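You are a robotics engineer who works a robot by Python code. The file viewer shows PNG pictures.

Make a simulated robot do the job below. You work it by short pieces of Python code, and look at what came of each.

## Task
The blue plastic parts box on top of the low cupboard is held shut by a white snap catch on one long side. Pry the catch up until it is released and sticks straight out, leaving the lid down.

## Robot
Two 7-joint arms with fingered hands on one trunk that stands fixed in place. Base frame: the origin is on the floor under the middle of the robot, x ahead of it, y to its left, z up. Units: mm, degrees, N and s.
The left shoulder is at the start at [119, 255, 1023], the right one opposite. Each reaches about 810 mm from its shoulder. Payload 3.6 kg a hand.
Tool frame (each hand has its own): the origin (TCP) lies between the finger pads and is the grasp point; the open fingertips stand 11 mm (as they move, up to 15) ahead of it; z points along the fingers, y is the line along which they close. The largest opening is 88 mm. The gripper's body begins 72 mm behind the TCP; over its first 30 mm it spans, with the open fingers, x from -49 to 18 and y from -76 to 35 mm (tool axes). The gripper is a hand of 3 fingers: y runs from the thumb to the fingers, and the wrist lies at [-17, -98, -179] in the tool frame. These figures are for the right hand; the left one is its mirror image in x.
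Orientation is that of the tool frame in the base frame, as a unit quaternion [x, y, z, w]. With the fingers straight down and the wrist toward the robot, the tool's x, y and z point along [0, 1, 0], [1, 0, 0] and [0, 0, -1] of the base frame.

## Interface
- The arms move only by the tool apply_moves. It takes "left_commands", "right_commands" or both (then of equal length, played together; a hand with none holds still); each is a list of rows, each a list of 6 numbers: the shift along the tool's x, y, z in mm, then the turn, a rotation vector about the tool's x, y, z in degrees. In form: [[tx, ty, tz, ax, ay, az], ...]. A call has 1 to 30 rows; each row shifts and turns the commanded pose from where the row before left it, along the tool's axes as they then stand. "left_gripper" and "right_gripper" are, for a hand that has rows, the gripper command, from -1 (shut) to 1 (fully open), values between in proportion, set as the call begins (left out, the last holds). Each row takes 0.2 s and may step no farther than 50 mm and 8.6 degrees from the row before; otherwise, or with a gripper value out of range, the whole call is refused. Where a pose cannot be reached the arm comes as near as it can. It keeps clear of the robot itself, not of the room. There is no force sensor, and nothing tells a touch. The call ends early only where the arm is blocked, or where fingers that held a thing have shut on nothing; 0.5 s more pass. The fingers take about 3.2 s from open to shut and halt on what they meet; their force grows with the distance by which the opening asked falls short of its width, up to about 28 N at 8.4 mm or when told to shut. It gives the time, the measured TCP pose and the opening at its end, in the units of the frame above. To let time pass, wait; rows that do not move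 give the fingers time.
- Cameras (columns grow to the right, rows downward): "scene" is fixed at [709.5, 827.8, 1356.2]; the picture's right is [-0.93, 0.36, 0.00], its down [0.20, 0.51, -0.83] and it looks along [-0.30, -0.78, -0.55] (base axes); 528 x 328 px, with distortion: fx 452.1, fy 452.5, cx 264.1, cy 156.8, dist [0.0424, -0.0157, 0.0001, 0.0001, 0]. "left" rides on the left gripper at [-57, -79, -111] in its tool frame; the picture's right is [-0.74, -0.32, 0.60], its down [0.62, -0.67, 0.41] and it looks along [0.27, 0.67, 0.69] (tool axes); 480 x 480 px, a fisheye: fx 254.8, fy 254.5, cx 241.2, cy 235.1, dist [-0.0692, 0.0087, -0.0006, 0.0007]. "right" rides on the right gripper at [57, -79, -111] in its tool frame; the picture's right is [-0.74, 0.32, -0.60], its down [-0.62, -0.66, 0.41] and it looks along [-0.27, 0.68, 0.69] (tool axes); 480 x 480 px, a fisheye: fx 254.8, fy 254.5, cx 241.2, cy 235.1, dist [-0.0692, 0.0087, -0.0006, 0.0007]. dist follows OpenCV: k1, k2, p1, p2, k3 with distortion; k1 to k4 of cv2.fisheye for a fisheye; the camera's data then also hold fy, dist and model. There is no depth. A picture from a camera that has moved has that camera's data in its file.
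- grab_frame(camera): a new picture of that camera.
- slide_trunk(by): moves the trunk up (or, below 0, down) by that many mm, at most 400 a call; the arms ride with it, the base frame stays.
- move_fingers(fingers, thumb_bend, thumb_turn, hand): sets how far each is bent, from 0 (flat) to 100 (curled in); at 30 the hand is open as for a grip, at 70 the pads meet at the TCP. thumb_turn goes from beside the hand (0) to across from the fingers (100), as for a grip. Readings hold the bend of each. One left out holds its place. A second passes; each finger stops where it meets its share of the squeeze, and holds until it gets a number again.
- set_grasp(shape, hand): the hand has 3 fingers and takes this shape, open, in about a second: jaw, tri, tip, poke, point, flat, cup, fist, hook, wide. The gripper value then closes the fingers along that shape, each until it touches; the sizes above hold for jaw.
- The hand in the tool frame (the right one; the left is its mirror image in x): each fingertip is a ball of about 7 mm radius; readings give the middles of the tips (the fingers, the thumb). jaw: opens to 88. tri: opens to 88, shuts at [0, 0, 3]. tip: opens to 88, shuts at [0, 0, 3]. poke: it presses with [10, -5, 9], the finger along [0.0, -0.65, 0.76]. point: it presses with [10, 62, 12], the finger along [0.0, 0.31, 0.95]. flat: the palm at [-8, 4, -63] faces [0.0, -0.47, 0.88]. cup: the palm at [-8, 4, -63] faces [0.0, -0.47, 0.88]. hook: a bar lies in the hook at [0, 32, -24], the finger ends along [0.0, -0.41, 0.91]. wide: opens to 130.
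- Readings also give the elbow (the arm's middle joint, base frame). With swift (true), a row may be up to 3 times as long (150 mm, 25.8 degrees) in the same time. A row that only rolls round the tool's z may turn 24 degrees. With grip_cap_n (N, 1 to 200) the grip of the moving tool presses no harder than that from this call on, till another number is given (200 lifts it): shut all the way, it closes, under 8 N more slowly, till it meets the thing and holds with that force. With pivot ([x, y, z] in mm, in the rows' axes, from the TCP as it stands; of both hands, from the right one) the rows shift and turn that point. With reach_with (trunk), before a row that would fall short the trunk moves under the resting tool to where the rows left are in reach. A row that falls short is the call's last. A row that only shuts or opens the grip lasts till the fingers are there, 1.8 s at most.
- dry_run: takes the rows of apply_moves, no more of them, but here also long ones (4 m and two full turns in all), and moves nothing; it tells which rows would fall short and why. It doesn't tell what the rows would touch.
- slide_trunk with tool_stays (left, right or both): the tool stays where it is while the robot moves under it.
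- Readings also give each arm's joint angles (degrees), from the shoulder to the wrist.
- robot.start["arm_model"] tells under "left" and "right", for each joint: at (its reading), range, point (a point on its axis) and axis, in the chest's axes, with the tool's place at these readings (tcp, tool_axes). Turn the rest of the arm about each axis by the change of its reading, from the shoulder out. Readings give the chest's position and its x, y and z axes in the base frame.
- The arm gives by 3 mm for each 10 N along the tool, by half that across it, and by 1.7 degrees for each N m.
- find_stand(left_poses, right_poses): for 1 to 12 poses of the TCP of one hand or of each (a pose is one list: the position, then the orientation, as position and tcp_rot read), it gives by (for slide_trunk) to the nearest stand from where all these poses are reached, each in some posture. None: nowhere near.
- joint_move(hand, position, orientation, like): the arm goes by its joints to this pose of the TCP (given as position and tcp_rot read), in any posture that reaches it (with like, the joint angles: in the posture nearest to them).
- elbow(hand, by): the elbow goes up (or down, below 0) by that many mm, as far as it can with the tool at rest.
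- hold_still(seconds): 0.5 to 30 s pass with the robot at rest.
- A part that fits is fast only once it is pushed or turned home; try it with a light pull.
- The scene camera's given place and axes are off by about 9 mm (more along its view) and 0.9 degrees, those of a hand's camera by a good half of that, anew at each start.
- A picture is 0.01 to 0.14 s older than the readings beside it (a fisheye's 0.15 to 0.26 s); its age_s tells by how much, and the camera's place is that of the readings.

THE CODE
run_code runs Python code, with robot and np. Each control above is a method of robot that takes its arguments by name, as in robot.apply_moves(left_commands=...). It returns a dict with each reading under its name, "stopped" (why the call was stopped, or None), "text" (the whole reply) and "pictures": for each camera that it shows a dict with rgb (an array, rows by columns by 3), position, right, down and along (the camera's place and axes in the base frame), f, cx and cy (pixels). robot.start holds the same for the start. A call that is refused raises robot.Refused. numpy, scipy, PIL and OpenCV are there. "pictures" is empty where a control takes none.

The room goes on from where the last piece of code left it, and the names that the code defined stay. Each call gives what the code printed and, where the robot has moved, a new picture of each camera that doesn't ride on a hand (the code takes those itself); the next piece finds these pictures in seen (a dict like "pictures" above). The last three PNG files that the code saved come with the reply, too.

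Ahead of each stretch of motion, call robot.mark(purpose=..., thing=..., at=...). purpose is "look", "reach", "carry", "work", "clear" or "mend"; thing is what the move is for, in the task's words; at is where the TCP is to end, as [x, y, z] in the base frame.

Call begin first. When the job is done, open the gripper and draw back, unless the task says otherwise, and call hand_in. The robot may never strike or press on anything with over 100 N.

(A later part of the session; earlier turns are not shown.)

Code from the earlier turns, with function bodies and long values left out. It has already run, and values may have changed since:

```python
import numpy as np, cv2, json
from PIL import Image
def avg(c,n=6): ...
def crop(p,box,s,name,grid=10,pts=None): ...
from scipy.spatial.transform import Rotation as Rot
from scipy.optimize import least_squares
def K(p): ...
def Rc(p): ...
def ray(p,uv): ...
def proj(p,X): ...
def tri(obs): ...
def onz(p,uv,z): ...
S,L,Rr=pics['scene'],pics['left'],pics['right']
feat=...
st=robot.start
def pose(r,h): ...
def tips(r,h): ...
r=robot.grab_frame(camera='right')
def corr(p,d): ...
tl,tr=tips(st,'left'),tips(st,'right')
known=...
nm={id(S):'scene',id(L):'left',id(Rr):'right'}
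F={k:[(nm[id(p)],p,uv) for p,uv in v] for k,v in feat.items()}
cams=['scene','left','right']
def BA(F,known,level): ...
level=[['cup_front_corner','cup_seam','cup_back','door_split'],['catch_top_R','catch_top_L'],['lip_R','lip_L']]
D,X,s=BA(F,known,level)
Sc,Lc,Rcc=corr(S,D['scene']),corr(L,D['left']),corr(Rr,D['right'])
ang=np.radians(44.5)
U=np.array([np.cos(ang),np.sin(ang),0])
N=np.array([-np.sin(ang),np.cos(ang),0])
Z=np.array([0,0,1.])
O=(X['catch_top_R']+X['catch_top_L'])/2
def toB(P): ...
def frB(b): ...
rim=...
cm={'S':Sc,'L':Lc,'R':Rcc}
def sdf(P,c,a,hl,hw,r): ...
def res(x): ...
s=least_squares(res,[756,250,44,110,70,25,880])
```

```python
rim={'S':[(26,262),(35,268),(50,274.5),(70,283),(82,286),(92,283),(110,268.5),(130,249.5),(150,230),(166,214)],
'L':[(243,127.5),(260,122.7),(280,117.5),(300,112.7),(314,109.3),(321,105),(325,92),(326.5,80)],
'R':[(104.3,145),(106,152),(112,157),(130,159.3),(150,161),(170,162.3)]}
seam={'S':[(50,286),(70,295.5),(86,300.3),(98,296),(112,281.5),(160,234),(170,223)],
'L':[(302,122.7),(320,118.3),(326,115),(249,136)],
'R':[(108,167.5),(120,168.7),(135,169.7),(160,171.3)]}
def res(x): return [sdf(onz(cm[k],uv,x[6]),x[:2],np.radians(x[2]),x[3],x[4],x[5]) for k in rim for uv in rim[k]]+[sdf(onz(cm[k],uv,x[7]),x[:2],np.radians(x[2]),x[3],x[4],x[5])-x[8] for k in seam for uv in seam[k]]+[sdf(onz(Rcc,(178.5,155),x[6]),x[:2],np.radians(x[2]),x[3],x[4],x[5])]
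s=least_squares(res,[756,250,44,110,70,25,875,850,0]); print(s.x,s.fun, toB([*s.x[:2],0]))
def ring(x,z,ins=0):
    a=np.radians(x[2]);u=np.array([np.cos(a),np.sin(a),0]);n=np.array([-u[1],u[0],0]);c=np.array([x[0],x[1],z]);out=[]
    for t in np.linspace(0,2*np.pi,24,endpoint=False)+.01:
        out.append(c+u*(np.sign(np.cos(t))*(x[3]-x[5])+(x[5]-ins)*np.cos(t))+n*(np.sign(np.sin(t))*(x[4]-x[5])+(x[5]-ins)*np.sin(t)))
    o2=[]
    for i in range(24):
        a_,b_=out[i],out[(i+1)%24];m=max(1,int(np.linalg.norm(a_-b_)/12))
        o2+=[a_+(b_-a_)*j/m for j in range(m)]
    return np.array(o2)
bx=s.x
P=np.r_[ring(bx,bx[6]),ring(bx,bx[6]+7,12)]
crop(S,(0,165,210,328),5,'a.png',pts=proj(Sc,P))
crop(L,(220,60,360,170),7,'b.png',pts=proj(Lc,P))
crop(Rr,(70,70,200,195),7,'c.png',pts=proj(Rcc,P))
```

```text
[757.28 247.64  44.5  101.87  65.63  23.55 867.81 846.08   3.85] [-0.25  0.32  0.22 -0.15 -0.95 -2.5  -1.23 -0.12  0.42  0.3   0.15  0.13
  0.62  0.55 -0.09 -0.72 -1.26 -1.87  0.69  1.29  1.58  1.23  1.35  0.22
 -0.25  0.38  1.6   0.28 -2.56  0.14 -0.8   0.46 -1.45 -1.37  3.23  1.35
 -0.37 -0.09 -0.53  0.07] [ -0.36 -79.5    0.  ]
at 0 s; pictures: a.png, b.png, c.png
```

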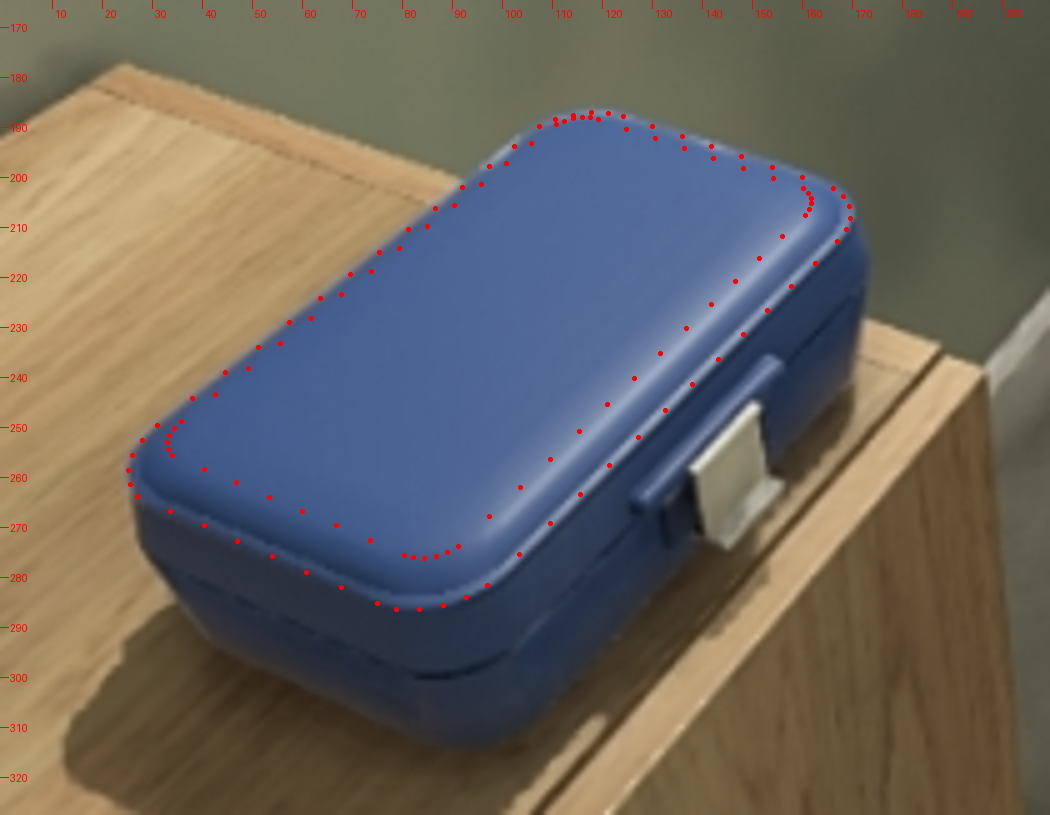

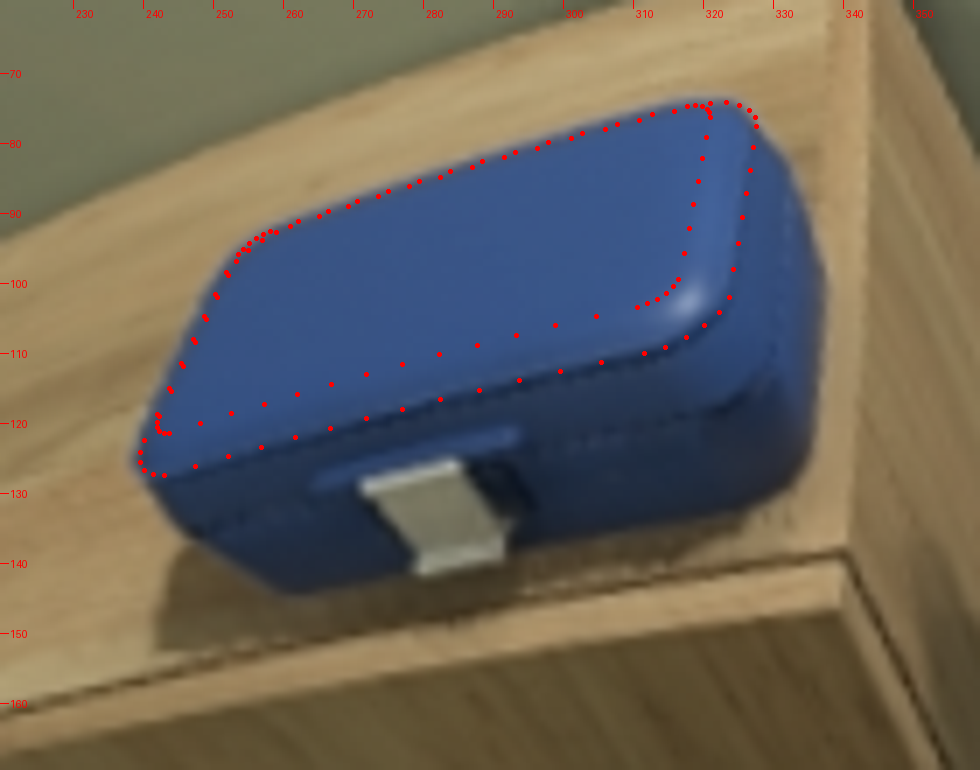

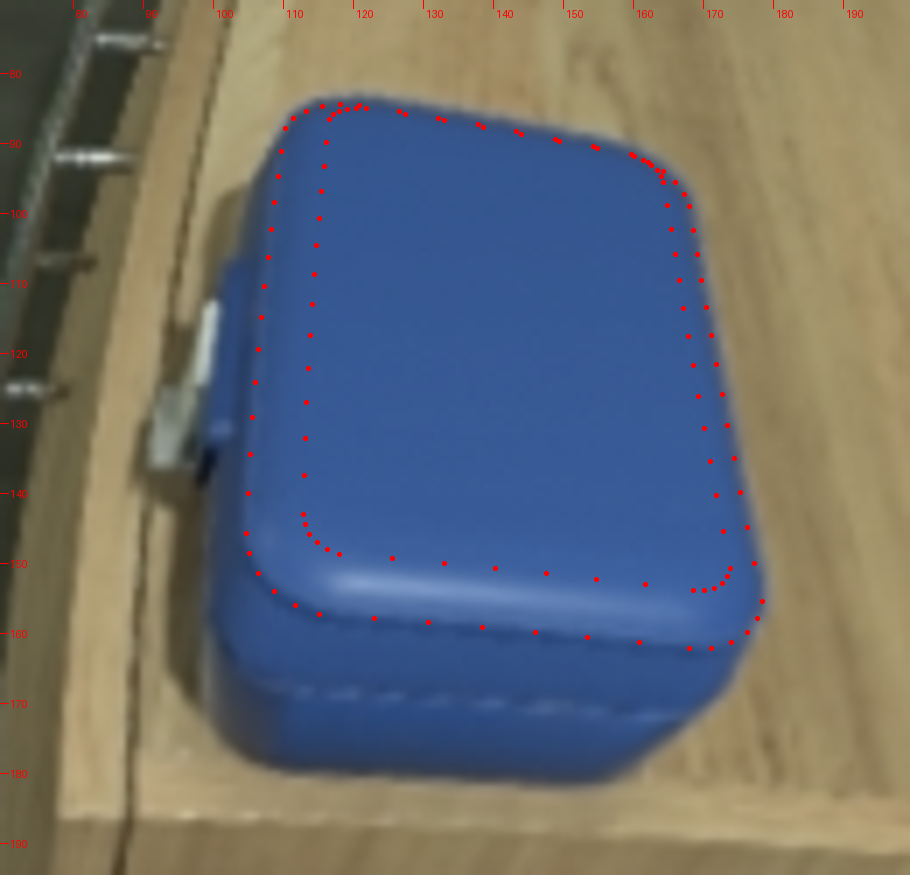

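```python
from scipy.spatial.transform import Slerp
# finger joints from the scene picture (right index, plane y=46)
def onplane(p,uv,P0,n):
    o,d=ray(p,uv); return o+d*((np.array(P0)-o)@n)/(d@n)
pr,RR=pose(st,'right'); pl,RL=pose(st,'left')
for uv in [(206.5,23),(194,45),(194.5,59),(195.5,64.5)]: print(RR.inv().apply(onplane(Sc,uv,[0,48,0],np.array([0,1.,0]))-pr))
def orient(head,tilt):
    # head: horizontal heading; tilt: tool z raised from straight down toward the heading
    h=np.array(head,float);h/=np.linalg.norm(h);t=np.radians(tilt)
    z=h*np.sin(t)-Z*np.cos(t); y=h*np.cos(t)+Z*np.sin(t)
    return Rot.from_matrix(np.array([np.cross(y,z),y,z]).T)
def rows_from(poses,p0,R0):
    out=[]
    for p,R in poses:
        out.append([*R0.inv().apply(p-p0),*np.degrees((R0.inv()*R).as_rotvec())]); p0,R0=p,R
    return [[float(v) for v in r] for r in out]
def path(p0,R0,p1,R1,n,ctrl=None):
    sl=Slerp([0,1],Rot.concatenate([R0,R1])); out=[]
    for i in range(1,n+1):
        t=i/n; s=.5*t+.5*(3*t*t-2*t**3)
        c=(p0+p1)/2 if ctrl is None else ctrl
        out.append(((1-s)**2*p0+2*s*(1-s)*c+s*s*p1,sl(min(s,1))))
    return out
tipF=np.array([0,89,-18.])
RLg=orient(-N,58); pLg=frB([0,45,812])-RLg.apply(tipF)
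RRg=orient(U*np.cos(.1)-N*np.sin(.1),35); pRg=frB([-25,-48,880])-RRg.apply(tipF)
print(pLg,pRg)
print(robot.dry_run(left_commands=rows_from(path(pl,RL,pLg,RLg,14),pl,RL),right_commands=rows_from(path(pr,RR,pRg,RRg,14),pr,RR))['text'])
print(robot.find_stand(left_poses=[[*map(float,q),*map(float,RLg.as_quat())] for q in [pLg,pLg-50*N,pLg+40*Z]],right_poses=[[*map(float,pRg),*map(float,RRg.as_quat())]]*3)['text'])
for h,p,R,w in [('l',pLg,RLg,[17,-98,-179]),('l',pLg-50*N,RLg,[17,-98,-179]),('r',pRg,RRg,[-17,-98,-179])]:
    W=p+R.apply(w); print(h,W,np.linalg.norm(W-[119,255 if h=='l' else -255,1023]))
```

```text
[ 12.    26.11 -71.95]
[ 12.05  51.48 -34.63]
[12.09 52.51 -8.36]
[12.1  51.42  2.41]
[647.91 359.44 726.99] [668.83 213.65 814.21]
right hand would fall short: row 14 (row 14: joint 5 at its end (1 is at the shoulder); short by 12.0 mm and 2.0 degrees; another posture of the arm reaches the last pose; with reach_with the robot looks for a place from which the rows are in reach)
left fingertips at the last pose, as now bent (base frame): [[660.0, 330.0, 770.0], [674.0, 344.0, 770.0], [628.0, 377.0, 684.0]]
right fingertips at the last pose, as now bent (base frame): [[696.0, 248.0, 843.0], [708.0, 232.0, 843.0], [636.0, 187.0, 786.0]]
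by: -100.0
l [517.24 516.67 738.73] 554.864401748302
l [552.29 481.01 738.73] 565.3529715438149
r [536.84  85.83 904.62] 552.0599763145165
at 0 s; pictures: scene
```

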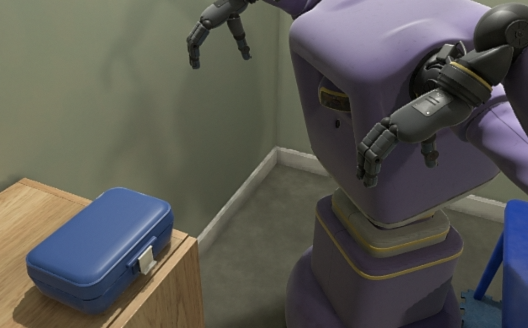

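```python
AM=st['arm_model']
def fk(h,q,r=st):
    m=AM[h]; Rm=np.eye(3); t=np.zeros(3); pts=[]
    for i in range(7):
        a=np.array(m['axis'][i]);a/=np.linalg.norm(a);p=np.array(m['point'][i])
        pts.append(Rm@p+t)
        Ri=Rot.from_rotvec(a*np.radians(q[i]-m['at'][i])).as_matrix()
        t=t+Rm@(p-Ri@p); Rm=Rm@Ri
    C=np.array(r['chest axes']).T; c=np.array(r['chest position'])
    return c+C@(Rm@np.array(m['tcp'])+t),Rot.from_matrix(C@Rm@np.array(m['tool_axes']).T),np.array(pts)@C.T+c
def ik(h,p,R,q0,r=st):
    rg=np.array(AM[h]['range']); mid=rg.mean(1); half=(rg[:,1]-rg[:,0])/2
    def res(q):
        a,b,_=fk(h,q,r); return np.r_[a-p,3*np.degrees((b*R.inv()).as_rotvec()),.02*(q-q0),.5*((q-mid)/half)**5]
    s=least_squares(res,np.clip(q0,rg[:,0]+.1,rg[:,1]-.1),bounds=(rg[:,0],rg[:,1])); return s.x,np.abs(s.fun[:6]).max()
def follow(h,poses,r=st):
    q=np.array(r[h+'_joint angles'])
    for p,R in poses: q,e=ik(h,p,R,q,r)
    return q,e
for tilt in [10,20]:
  for yaw in [0,10]:
    y=np.radians(yaw); R=orient(U*np.cos(y)-N*np.sin(y),tilt); p=frB([-25,-48,874])-R.apply(tipF)
    P=path(pr,RR,p,R,14); print('R',tilt,yaw,follow('right',P)); print(robot.dry_run(right_commands=rows_from(P,pr,RR))['text'].split('\n')[0])
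for tilt in [45,55,65,75]:
    R=orient(-N,tilt); p=frB([0,-3,810])-R.apply(tipF)
    P=path(pl,RL,p,R,16); print('L',tilt,follow('left',P)); print(robot.dry_run(left_commands=rows_from(P,pl,RL))['text'].split('\n')[0])
```

```text
R 10 0 (array([ 104.22,  -15.15,  -94.23,   45.82, -105.67,   42.21, -155.13]), np.float64(0.005803757089549677))
every row is in reach
R 10 10 (array([ 105.88,  -18.03,  -97.4 ,   47.86, -115.4 ,   46.79, -135.14]), np.float64(0.0037667963824787876))
every row is in reach
R 20 0 (array([ 103.81,  -11.05, -102.03,   54.7 , -121.09,   29.73, -135.07]), np.float64(0.0034356063515751925))
every row is in reach
R 20 10 (array([ 104.88,  -14.63, -103.72,   56.37, -133.25,   39.2 , -115.  ]), np.float64(0.002119706587507153))
every row is in reach
L 45 (array([ 41.21,  30.11,   1.1 ,  65.35, 104.08, -59.78, -79.51]), np.float64(0.002897945993822345))
every row is in reach
L 55 (array([ 43.34,  23.11,   8.52,  55.71, 108.63, -65.09, -92.54]), np.float64(0.0036753197674171184))
every row is in reach
L 65 (array([  48.81,   18.23,   14.96,   41.18,  112.79,  -72.71, -105.99]), np.float64(0.0065552761778167054))
every row is in reach
L 75 (array([  61.89,   17.8 ,   20.51,   11.29,  114.76,  -83.89, -124.66]), np.float64(2.2618637191964934))
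every row is in reach
at 0 s; pictures: scene
```

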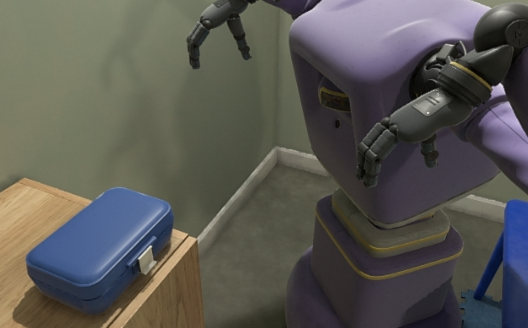

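```python
RRg=orient(U*np.cos(.09)-N*np.sin(.09),18); pRg=frB([-25,-48,882])-RRg.apply(tipF)
robot.mark(purpose='reach',thing='lid of the blue parts box (to steady it)',at=[float(v) for v in pRg])
r=robot.set_grasp(shape='flat',hand='right')
robot.mark(purpose='reach',thing='white snap catch',at=[float(v) for v in pLg])
r=robot.move_fingers(fingers=0,hand='left'); print(r['text'])
S1,L1,R1=avg('scene'),avg('left'),avg('right')
crop(S1,(150,0,460,200),4,'a.png',pts=proj(Sc,np.r_[tips(r,'left'),tips(r,'right')]))
crop(L1,(0,0,480,480),2,'b.png',grid=40,pts=proj(corr(L1,D['left']),tips(r,'left')))
crop(R1,(0,0,480,480),2,'c.png',grid=40,pts=proj(corr(R1,D['right']),tips(r,'right')))
r1=r
```

```text
clock: 2.8
left_position: [356.4, 426.4, 1015.1]
left_tcp_rot: [0.707, 0.707, -0.002, 0.0]
left_finger_gap: 127.5
left_shape: fingers
left_bend: [0.0, 31.0, 99.0]
left_fingertips: [[-9.8, 89.1, -17.6], [9.9, 88.6, -18.7], [-0.3, -51.9, 1.1]]
left_joint angles: [9.6, 75.1, 62.3, 134.0, 95.2, -111.1, 32.9]
left_elbow: [129.4, 562.5, 968.4]
right_position: [498.2, 35.6, 1045.0]
right_tcp_rot: [0.707, 0.707, -0.001, 0.0]
right_finger_gap: 82.4
right_shape: flat
right_bend: [0.0, 70.0, 0.0]
right_fingertips: [[10.0, 89.2, -18.8], [-10.3, 88.7, -18.6], [33.5, 47.2, -38.9]]
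right_joint angles: [131.6, 7.3, -79.5, 97.8, -99.2, 100.3, -91.3]
right_elbow: [397.9, -266.6, 1170.2]
trunk travel left (down, up): [-169.0, 588.0]
chest position: [103.9, 1.5, 1026.1]
chest axes: [[0.9651, -0.0004, -0.2621], [0.0, 1.0, -0.0014], [0.2621, 0.0013, 0.9651]]
at 3 s; pictures: scene, a.png, b.png, c.png
```

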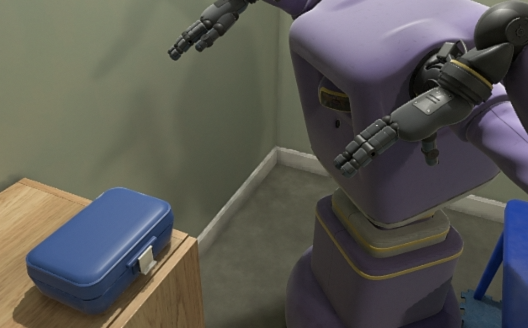

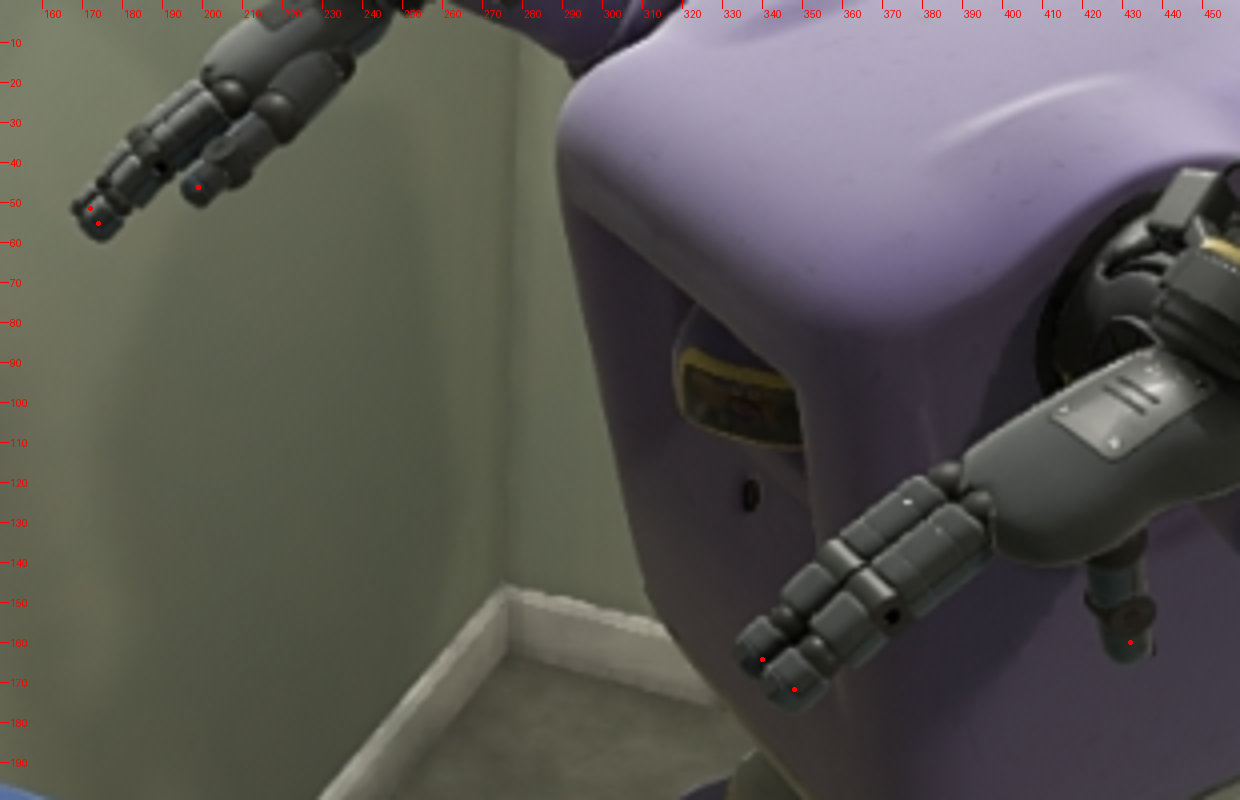

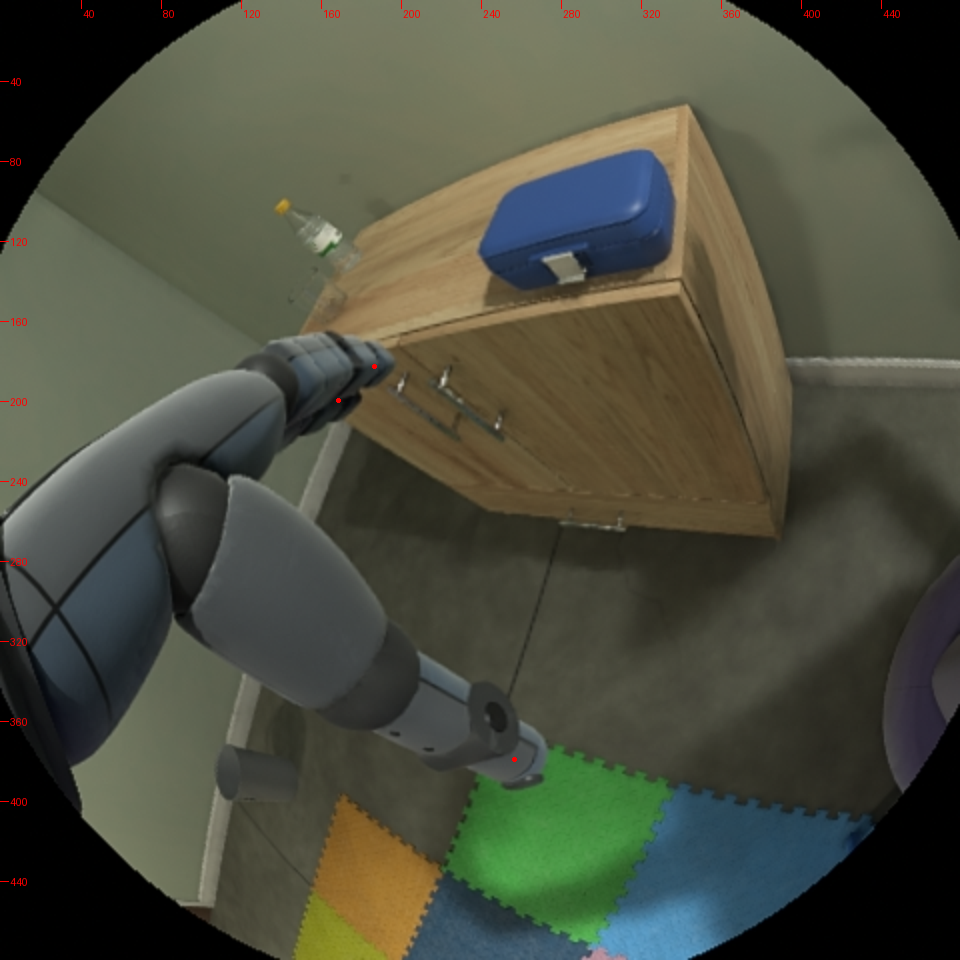

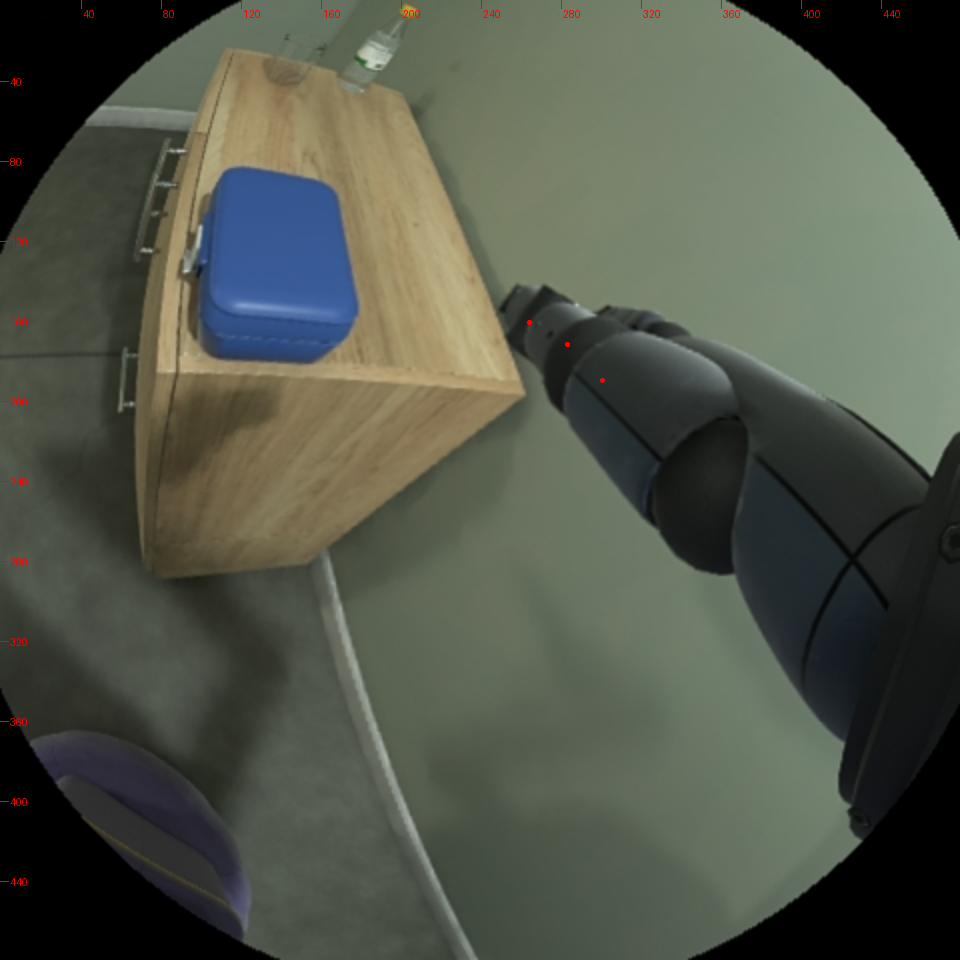

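```python
tipF=np.array([0,89,-18.4])
cmd={'left':pose(r,'left'),'right':pose(r,'right')}
RRg=orient(U*np.cos(.09)-N*np.sin(.09),13); pRg=frB([-20,-45,899])-RRg.apply(tipF)
RLg=orient(-N,47); pLg=frB([0,38,812])-RLg.apply(tipF)
def go(Lp=None,Rp=None,dry=False,**kw):
    a={}
    if Lp is not None: a['left_commands']=rows_from(Lp,*cmd['left'])
    if Rp is not None: a['right_commands']=rows_from(Rp,*cmd['right'])
    if dry: return robot.dry_run(**a)
    r=robot.apply_moves(**a,**kw)
    if Lp is not None: cmd['left']=Lp[-1]
    if Rp is not None: cmd['right']=Rp[-1]
    report(r); return r
def report(r):
    print('stopped',r['stopped'])
    for h in ['left','right']:
        p,R=pose(r,h); print(h,'tipsB',toB(tips(r,h)).round(1).tolist(),'cmd tip',toB(cmd[h][0]+cmd[h][1].apply(tipF)),'rigid tip',toB(p+R.apply(tipF)),'dp',p-cmd[h][0],'dR',np.degrees((cmd[h][1].inv()*R).as_rotvec()),'bend',r[h+'_bend'])
PL=path(*cmd['left'],pLg,RLg,14,ctrl=pLg+130*N+60*Z-30*U)
PR=path(*cmd['right'],pRg,RRg,14,ctrl=(cmd['right'][0]+pRg)/2+35*Z+30*U)
print(np.array(rows_from(PL,*cmd['left']))); 
d=go(PL,PR,dry=True); print(d['text'])
if d['text'].startswith('every row'):
    robot.mark(purpose='reach',thing='white snap catch (left hand) and box lid (right hand)',at=[float(v) for v in pLg])
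    r=go(PL,PR); print(r['text']); r2=r
    S2,L2,R2=avg('scene'),avg('left'),avg('right')
    crop(S2,(60,160,260,328),6,'a.png',pts=proj(Sc,np.r_[tips(r,'left'),tips(r,'right')]))
    PX=np.array([X[k] for k in X if k!='cup_back'])
    crop(L2,(0,0,480,480),2,'b.png',grid=40,pts=proj(corr(L2,D['left']),np.r_[PX,tips(r,'left'),tips(r,'right')]))
    crop(R2,(0,0,480,480),2,'c.png',grid=40,pts=proj(corr(R2,D['right']),np.r_[PX,tips(r,'left'),tips(r,'right')]))
```

```text
[[ 0.82 14.83 18.64 -1.92 -0.79  1.85]
 [ 1.54 18.19 24.05 -2.5  -1.03  2.41]
 [ 2.49 20.   28.27 -2.99 -1.24  2.88]
 [ 3.56 20.42 31.26 -3.38 -1.4   3.26]
 [ 4.57 19.69 33.   -3.67 -1.52  3.54]
 [ 5.38 18.15 33.53 -3.86 -1.6   3.73]
 [ 5.89 16.15 32.94 -3.96 -1.64  3.82]
 [ 6.05 13.99 31.42 -3.96 -1.64  3.82]
 [ 5.88 11.9  29.14 -3.86 -1.6   3.73]
 [ 5.44 10.02 26.3  -3.67 -1.52  3.54]
 [ 4.82  8.37 23.07 -3.38 -1.4   3.26]
 [ 4.1   6.9  19.56 -2.99 -1.24  2.88]
 [ 3.31  5.51 15.8  -2.5  -1.03  2.41]
 [ 2.48  4.09 11.78 -1.92 -0.79  1.85]]
every row is in reach
left fingertips at the last pose, as now bent (base frame): [[669.0, 324.0, 812.0], [684.0, 338.0, 812.0], [619.0, 390.0, 695.0]]
right fingertips at the last pose, as now bent (base frame): [[712.0, 266.0, 901.0], [725.0, 250.0, 901.0], [662.0, 255.0, 911.0]]
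stopped None
left tipsB [[-8.2, 36.9, 813.1], [11.5, 38.0, 813.5], [1.4, 119.5, 697.3]] cmd tip [ -0.  38. 812.] rigid tip [  1.61  37.53 813.57] dp [1.43 0.91 1.64] dR [ 0.09  0.17 -0.  ] bend [0.0, 31.0, 99.0]
right tipsB [[-19.3, -35.5, 899.2], [-21.6, -55.6, 898.8], [-62.4, -7.9, 909.3]] cmd tip [-20. -45. 899.] rigid tip [-20.29 -45.4  898.71] dp [-0.02 -0.33 -0.35] dR [-0.04  0.07  0.11] bend [0.0, 70.0, 0.0]
clock: 6.8
left_position: [643.5, 366.3, 736.0]
left_tcp_rot: [0.849, 0.348, 0.152, 0.368]
left_finger_gap: 127.5
left_shape: fingers
left_bend: [0.0, 31.0, 99.0]
left_fingertips: [[-9.8, 89.1, -17.6], [9.9, 88.6, -18.7], [-0.3, -51.9, 1.1]]
left_joint angles: [36.3, 29.4, 10.3, 68.8, 103.0, -65.5, -80.1]
left_elbow: [244.6, 413.1, 782.8]
right_position: [655.2, 205.8, 860.7]
right_tcp_rot: [0.426, 0.898, 0.103, 0.048]
right_finger_gap: 82.4
right_shape: flat
right_bend: [0.0, 70.0, 0.0]
right_fingertips: [[10.0, 89.2, -18.8], [-10.3, 88.7, -18.6], [33.5, 47.2, -38.9]]
right_joint angles: [105.7, -14.9, -93.3, 51.1, -116.8, 44.5, -140.3]
right_elbow: [415.3, -146.9, 1025.3]
left joints allow a turn about the tool's z of: [100.0, -270.0]
right joints allow a turn about the tool's z of: [30.0, -10.0]
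trunk travel left (down, up): [-169.0, 588.0]
chest position: [104.2, 1.8, 1027.9]
chest axes: [[0.965, -0.0004, -0.2622], [0.0, 1.0, -0.0015], [0.2623, 0.0015, 0.965]]
at 7 s; pictures: scene, a.png, b.png, c.png
```

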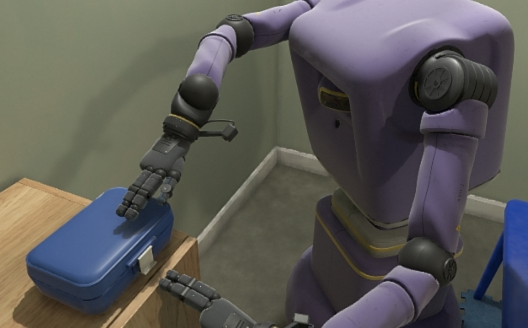

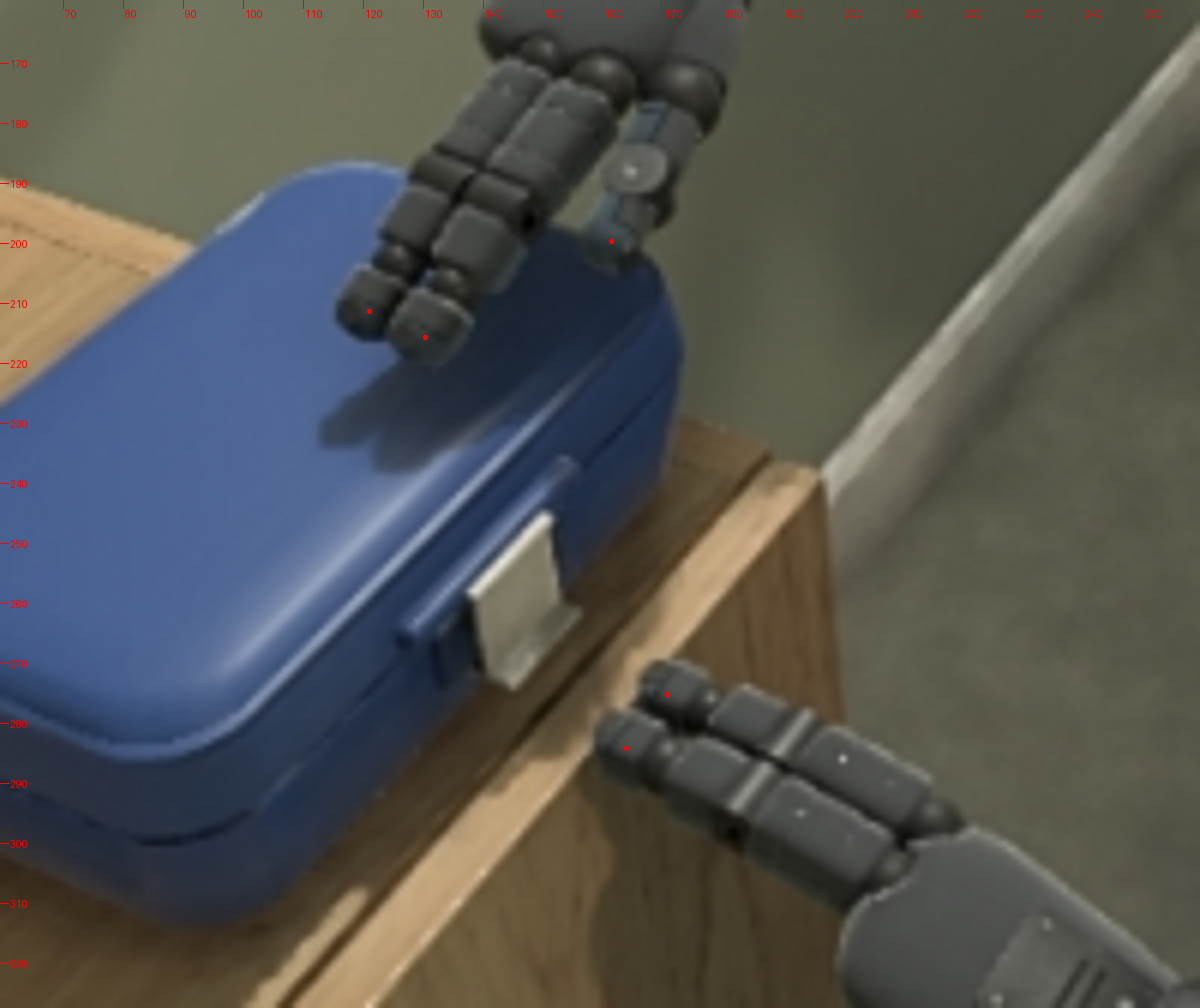

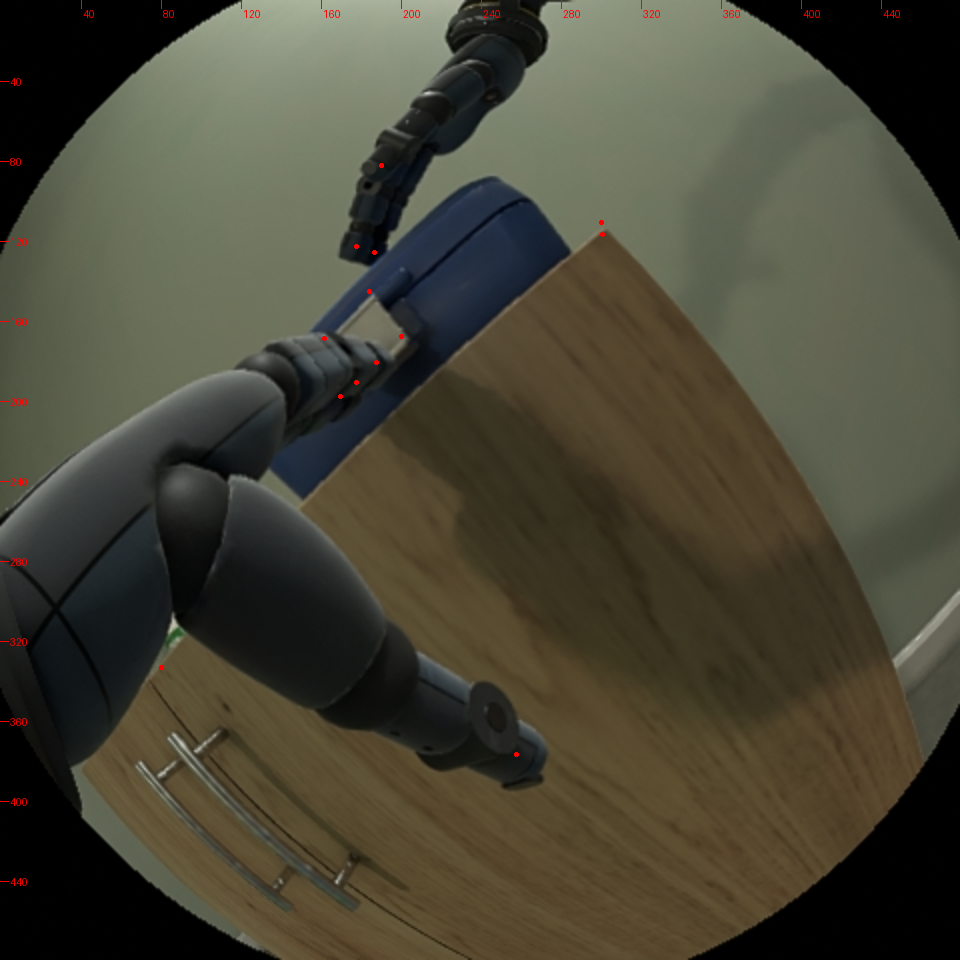

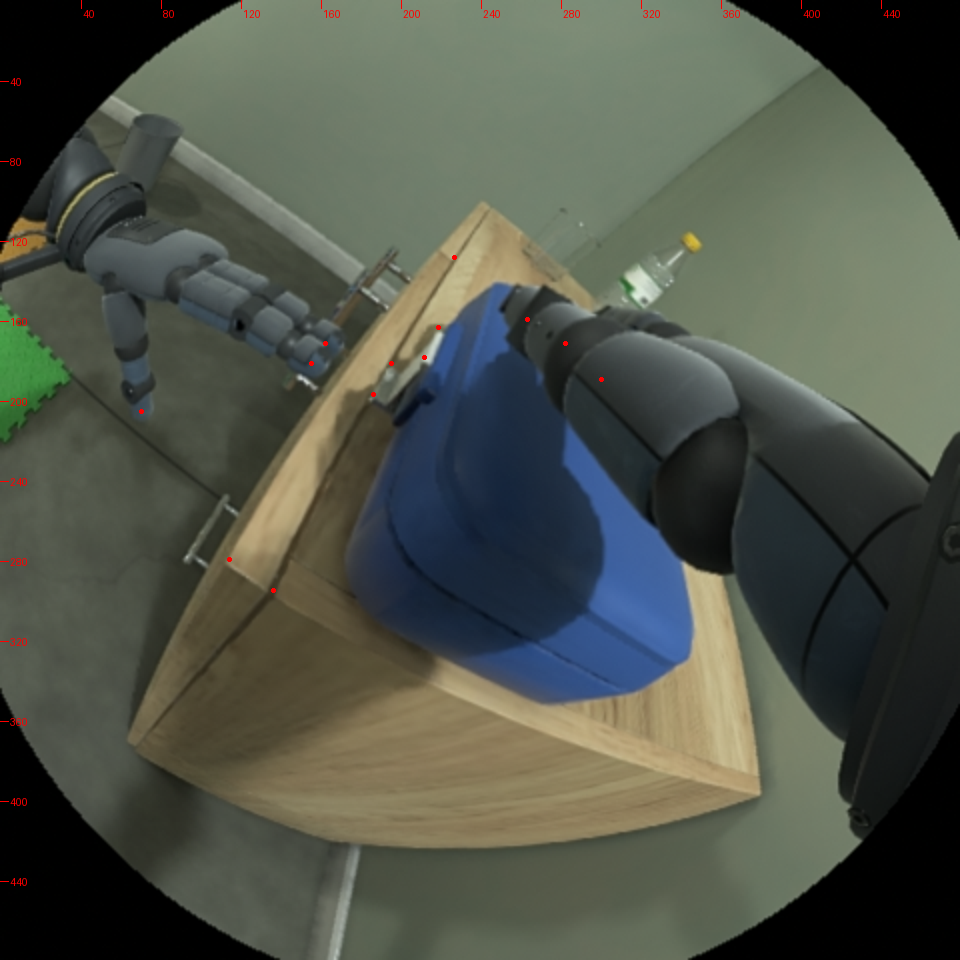

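```python
crop(L2,(155,115,235,205),11,'a.png')
crop(R2,(135,145,235,220),11,'b.png')
from PIL import ImageDraw
def planeview(p,fix,val,ra,rb,s,name,pts=None,grid=10):
    # picture re-projected on the plane u=val (fix=0: axes n,z) or n=val (fix=1: axes u,z); first axis grows to the left
    a=np.arange(ra[1],ra[0],-1/s); b=np.arange(rb[1],rb[0],-1/s); A,B=np.meshgrid(a,b)
    Q=np.c_[np.full(A.size,val),A.ravel(),B.ravel()] if fix==0 else np.c_[A.ravel(),np.full(A.size,val),B.ravel()]
    uv=proj(p,frB(Q)).astype(np.float32).reshape(*A.shape,2)
    im=cv2.remap(p['rgb'],uv[...,0],uv[...,1],cv2.INTER_CUBIC)
    im=Image.fromarray((255*(im/255.)**.7).astype(np.uint8)); d=ImageDraw.Draw(im)
    for x in range(int(np.ceil(ra[0]/grid))*grid,ra[1],grid):
        d.text(((ra[1]-x)*s+2,2),str(x),fill='red')
        for y in range(int(np.ceil(rb[0]/grid))*grid,rb[1],grid):
            Xp,Yp=(ra[1]-x)*s,(rb[1]-y)*s; d.ellipse([Xp-1,Yp-1,Xp+1,Yp+1],fill='yellow'); d.text((2,Yp-5),str(y),fill='red')
    if pts is not None:
        for P in pts:
            o=toB(p['position']); q=toB(P); q=o+(q-o)*(val-o[fix])/(q[fix]-o[fix])
            Xp,Yp=(ra[1]-q[1-fix])*s,(rb[1]-q[2])*s; d.ellipse([Xp-3,Yp-3,Xp+3,Yp+3],fill='red')
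    im.save(name)
L2c,R2c=corr(L2,D['left']),corr(R2,D['right'])
print(toB(L2c['position']),toB(R2c['position']),toB(Sc['position']))
planeview(L2c,1,0,(-130,40),(790,910),7,'c.png',pts=np.r_[tips(r,'left'),tips(r,'right')])
```

```text
[-63.03 211.37 750.87] [-197.35   24.84  951.2 ] [ 381.61  371.91 1362.05]
at 7 s; pictures: a.png, b.png, c.png
```

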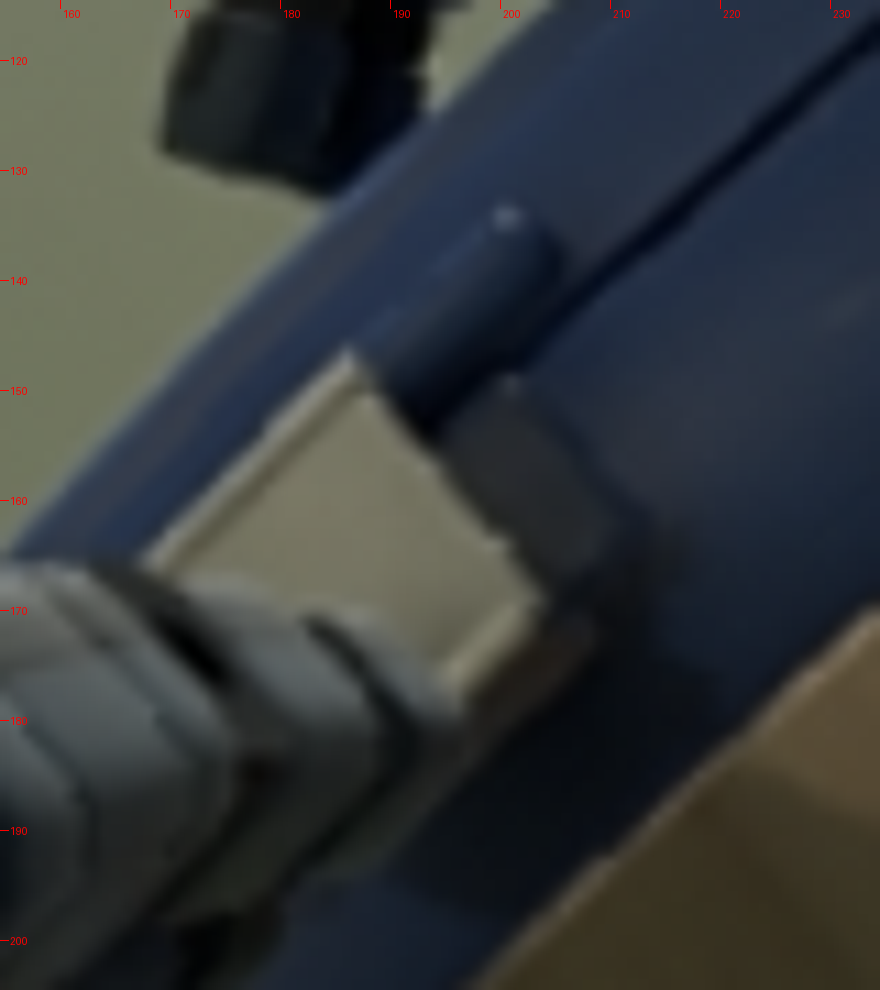

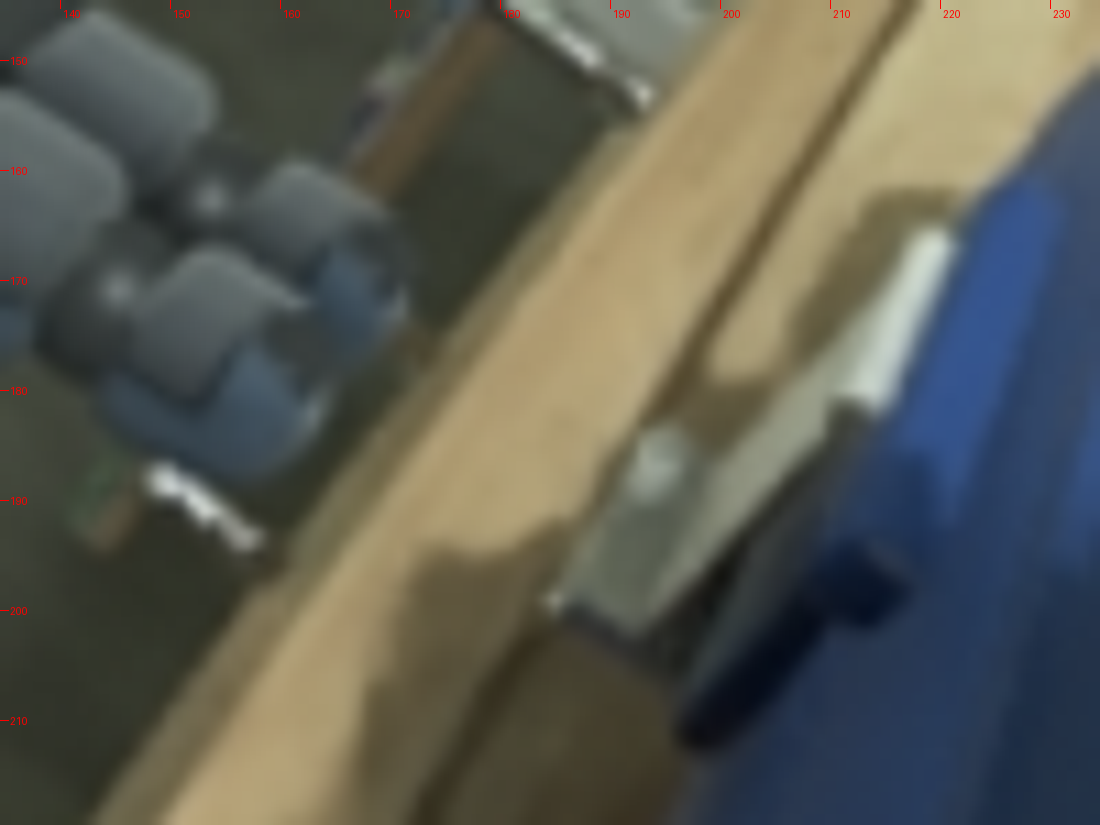

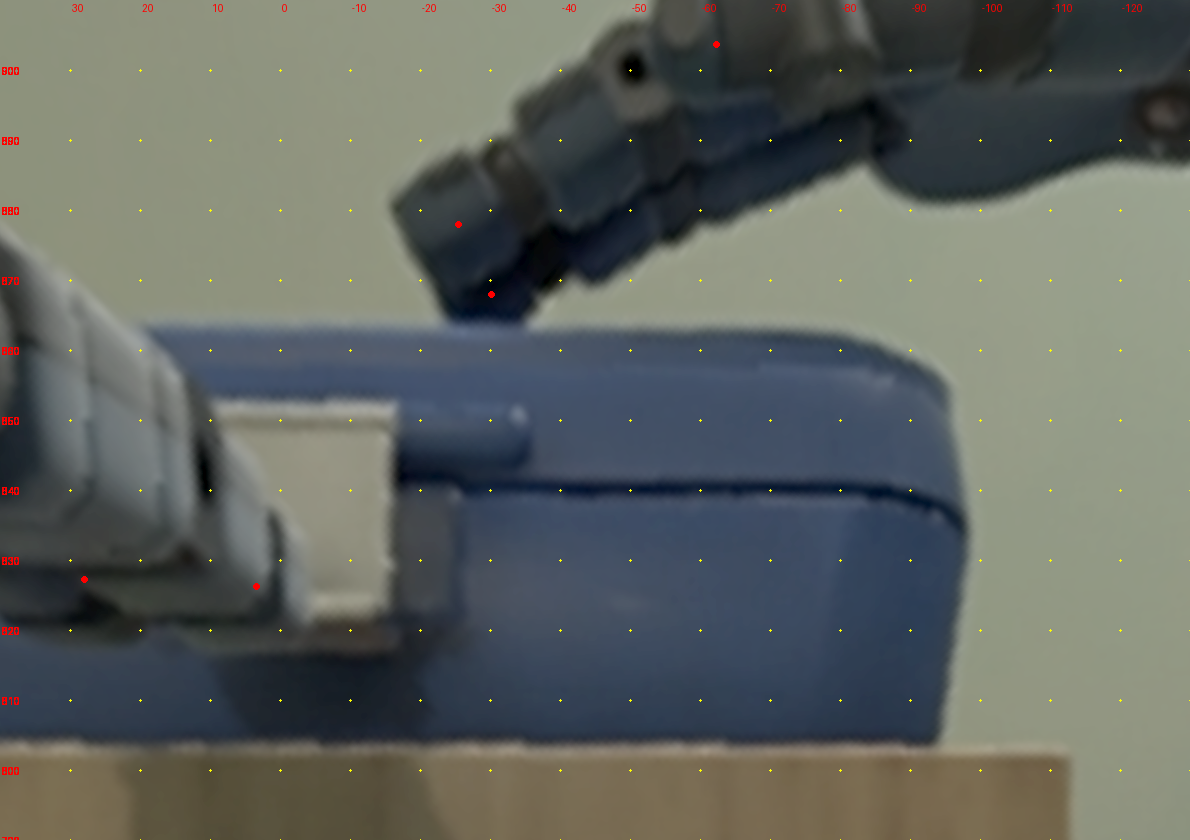

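```python
planeview(R2c,0,-15,(-25,75),(790,880),10,'a.png',pts=tips(r,'left'),grid=5)
planeview(L2c,1,37,(-50,40),(785,850),12,'b.png',pts=tips(r,'left'),grid=5)
im=Image.new('RGB',(1200,800))
for i,(p,b) in enumerate([(L2,(282,100,322,140)),(R2,(103,268,143,308)),(R2,(205,110,245,150)),(R2,(355,375,395,415)),(L2,(55,320,95,360)),(L2,(165,70,205,110))]):
    crop(p,b,10,'t.jpg'); im.paste(Image.open('t.jpg'),(400*(i%3),400*(i//3)))
im.save('c.png')
```

```text
at 7 s; pictures: a.png, b.png, c.png
```

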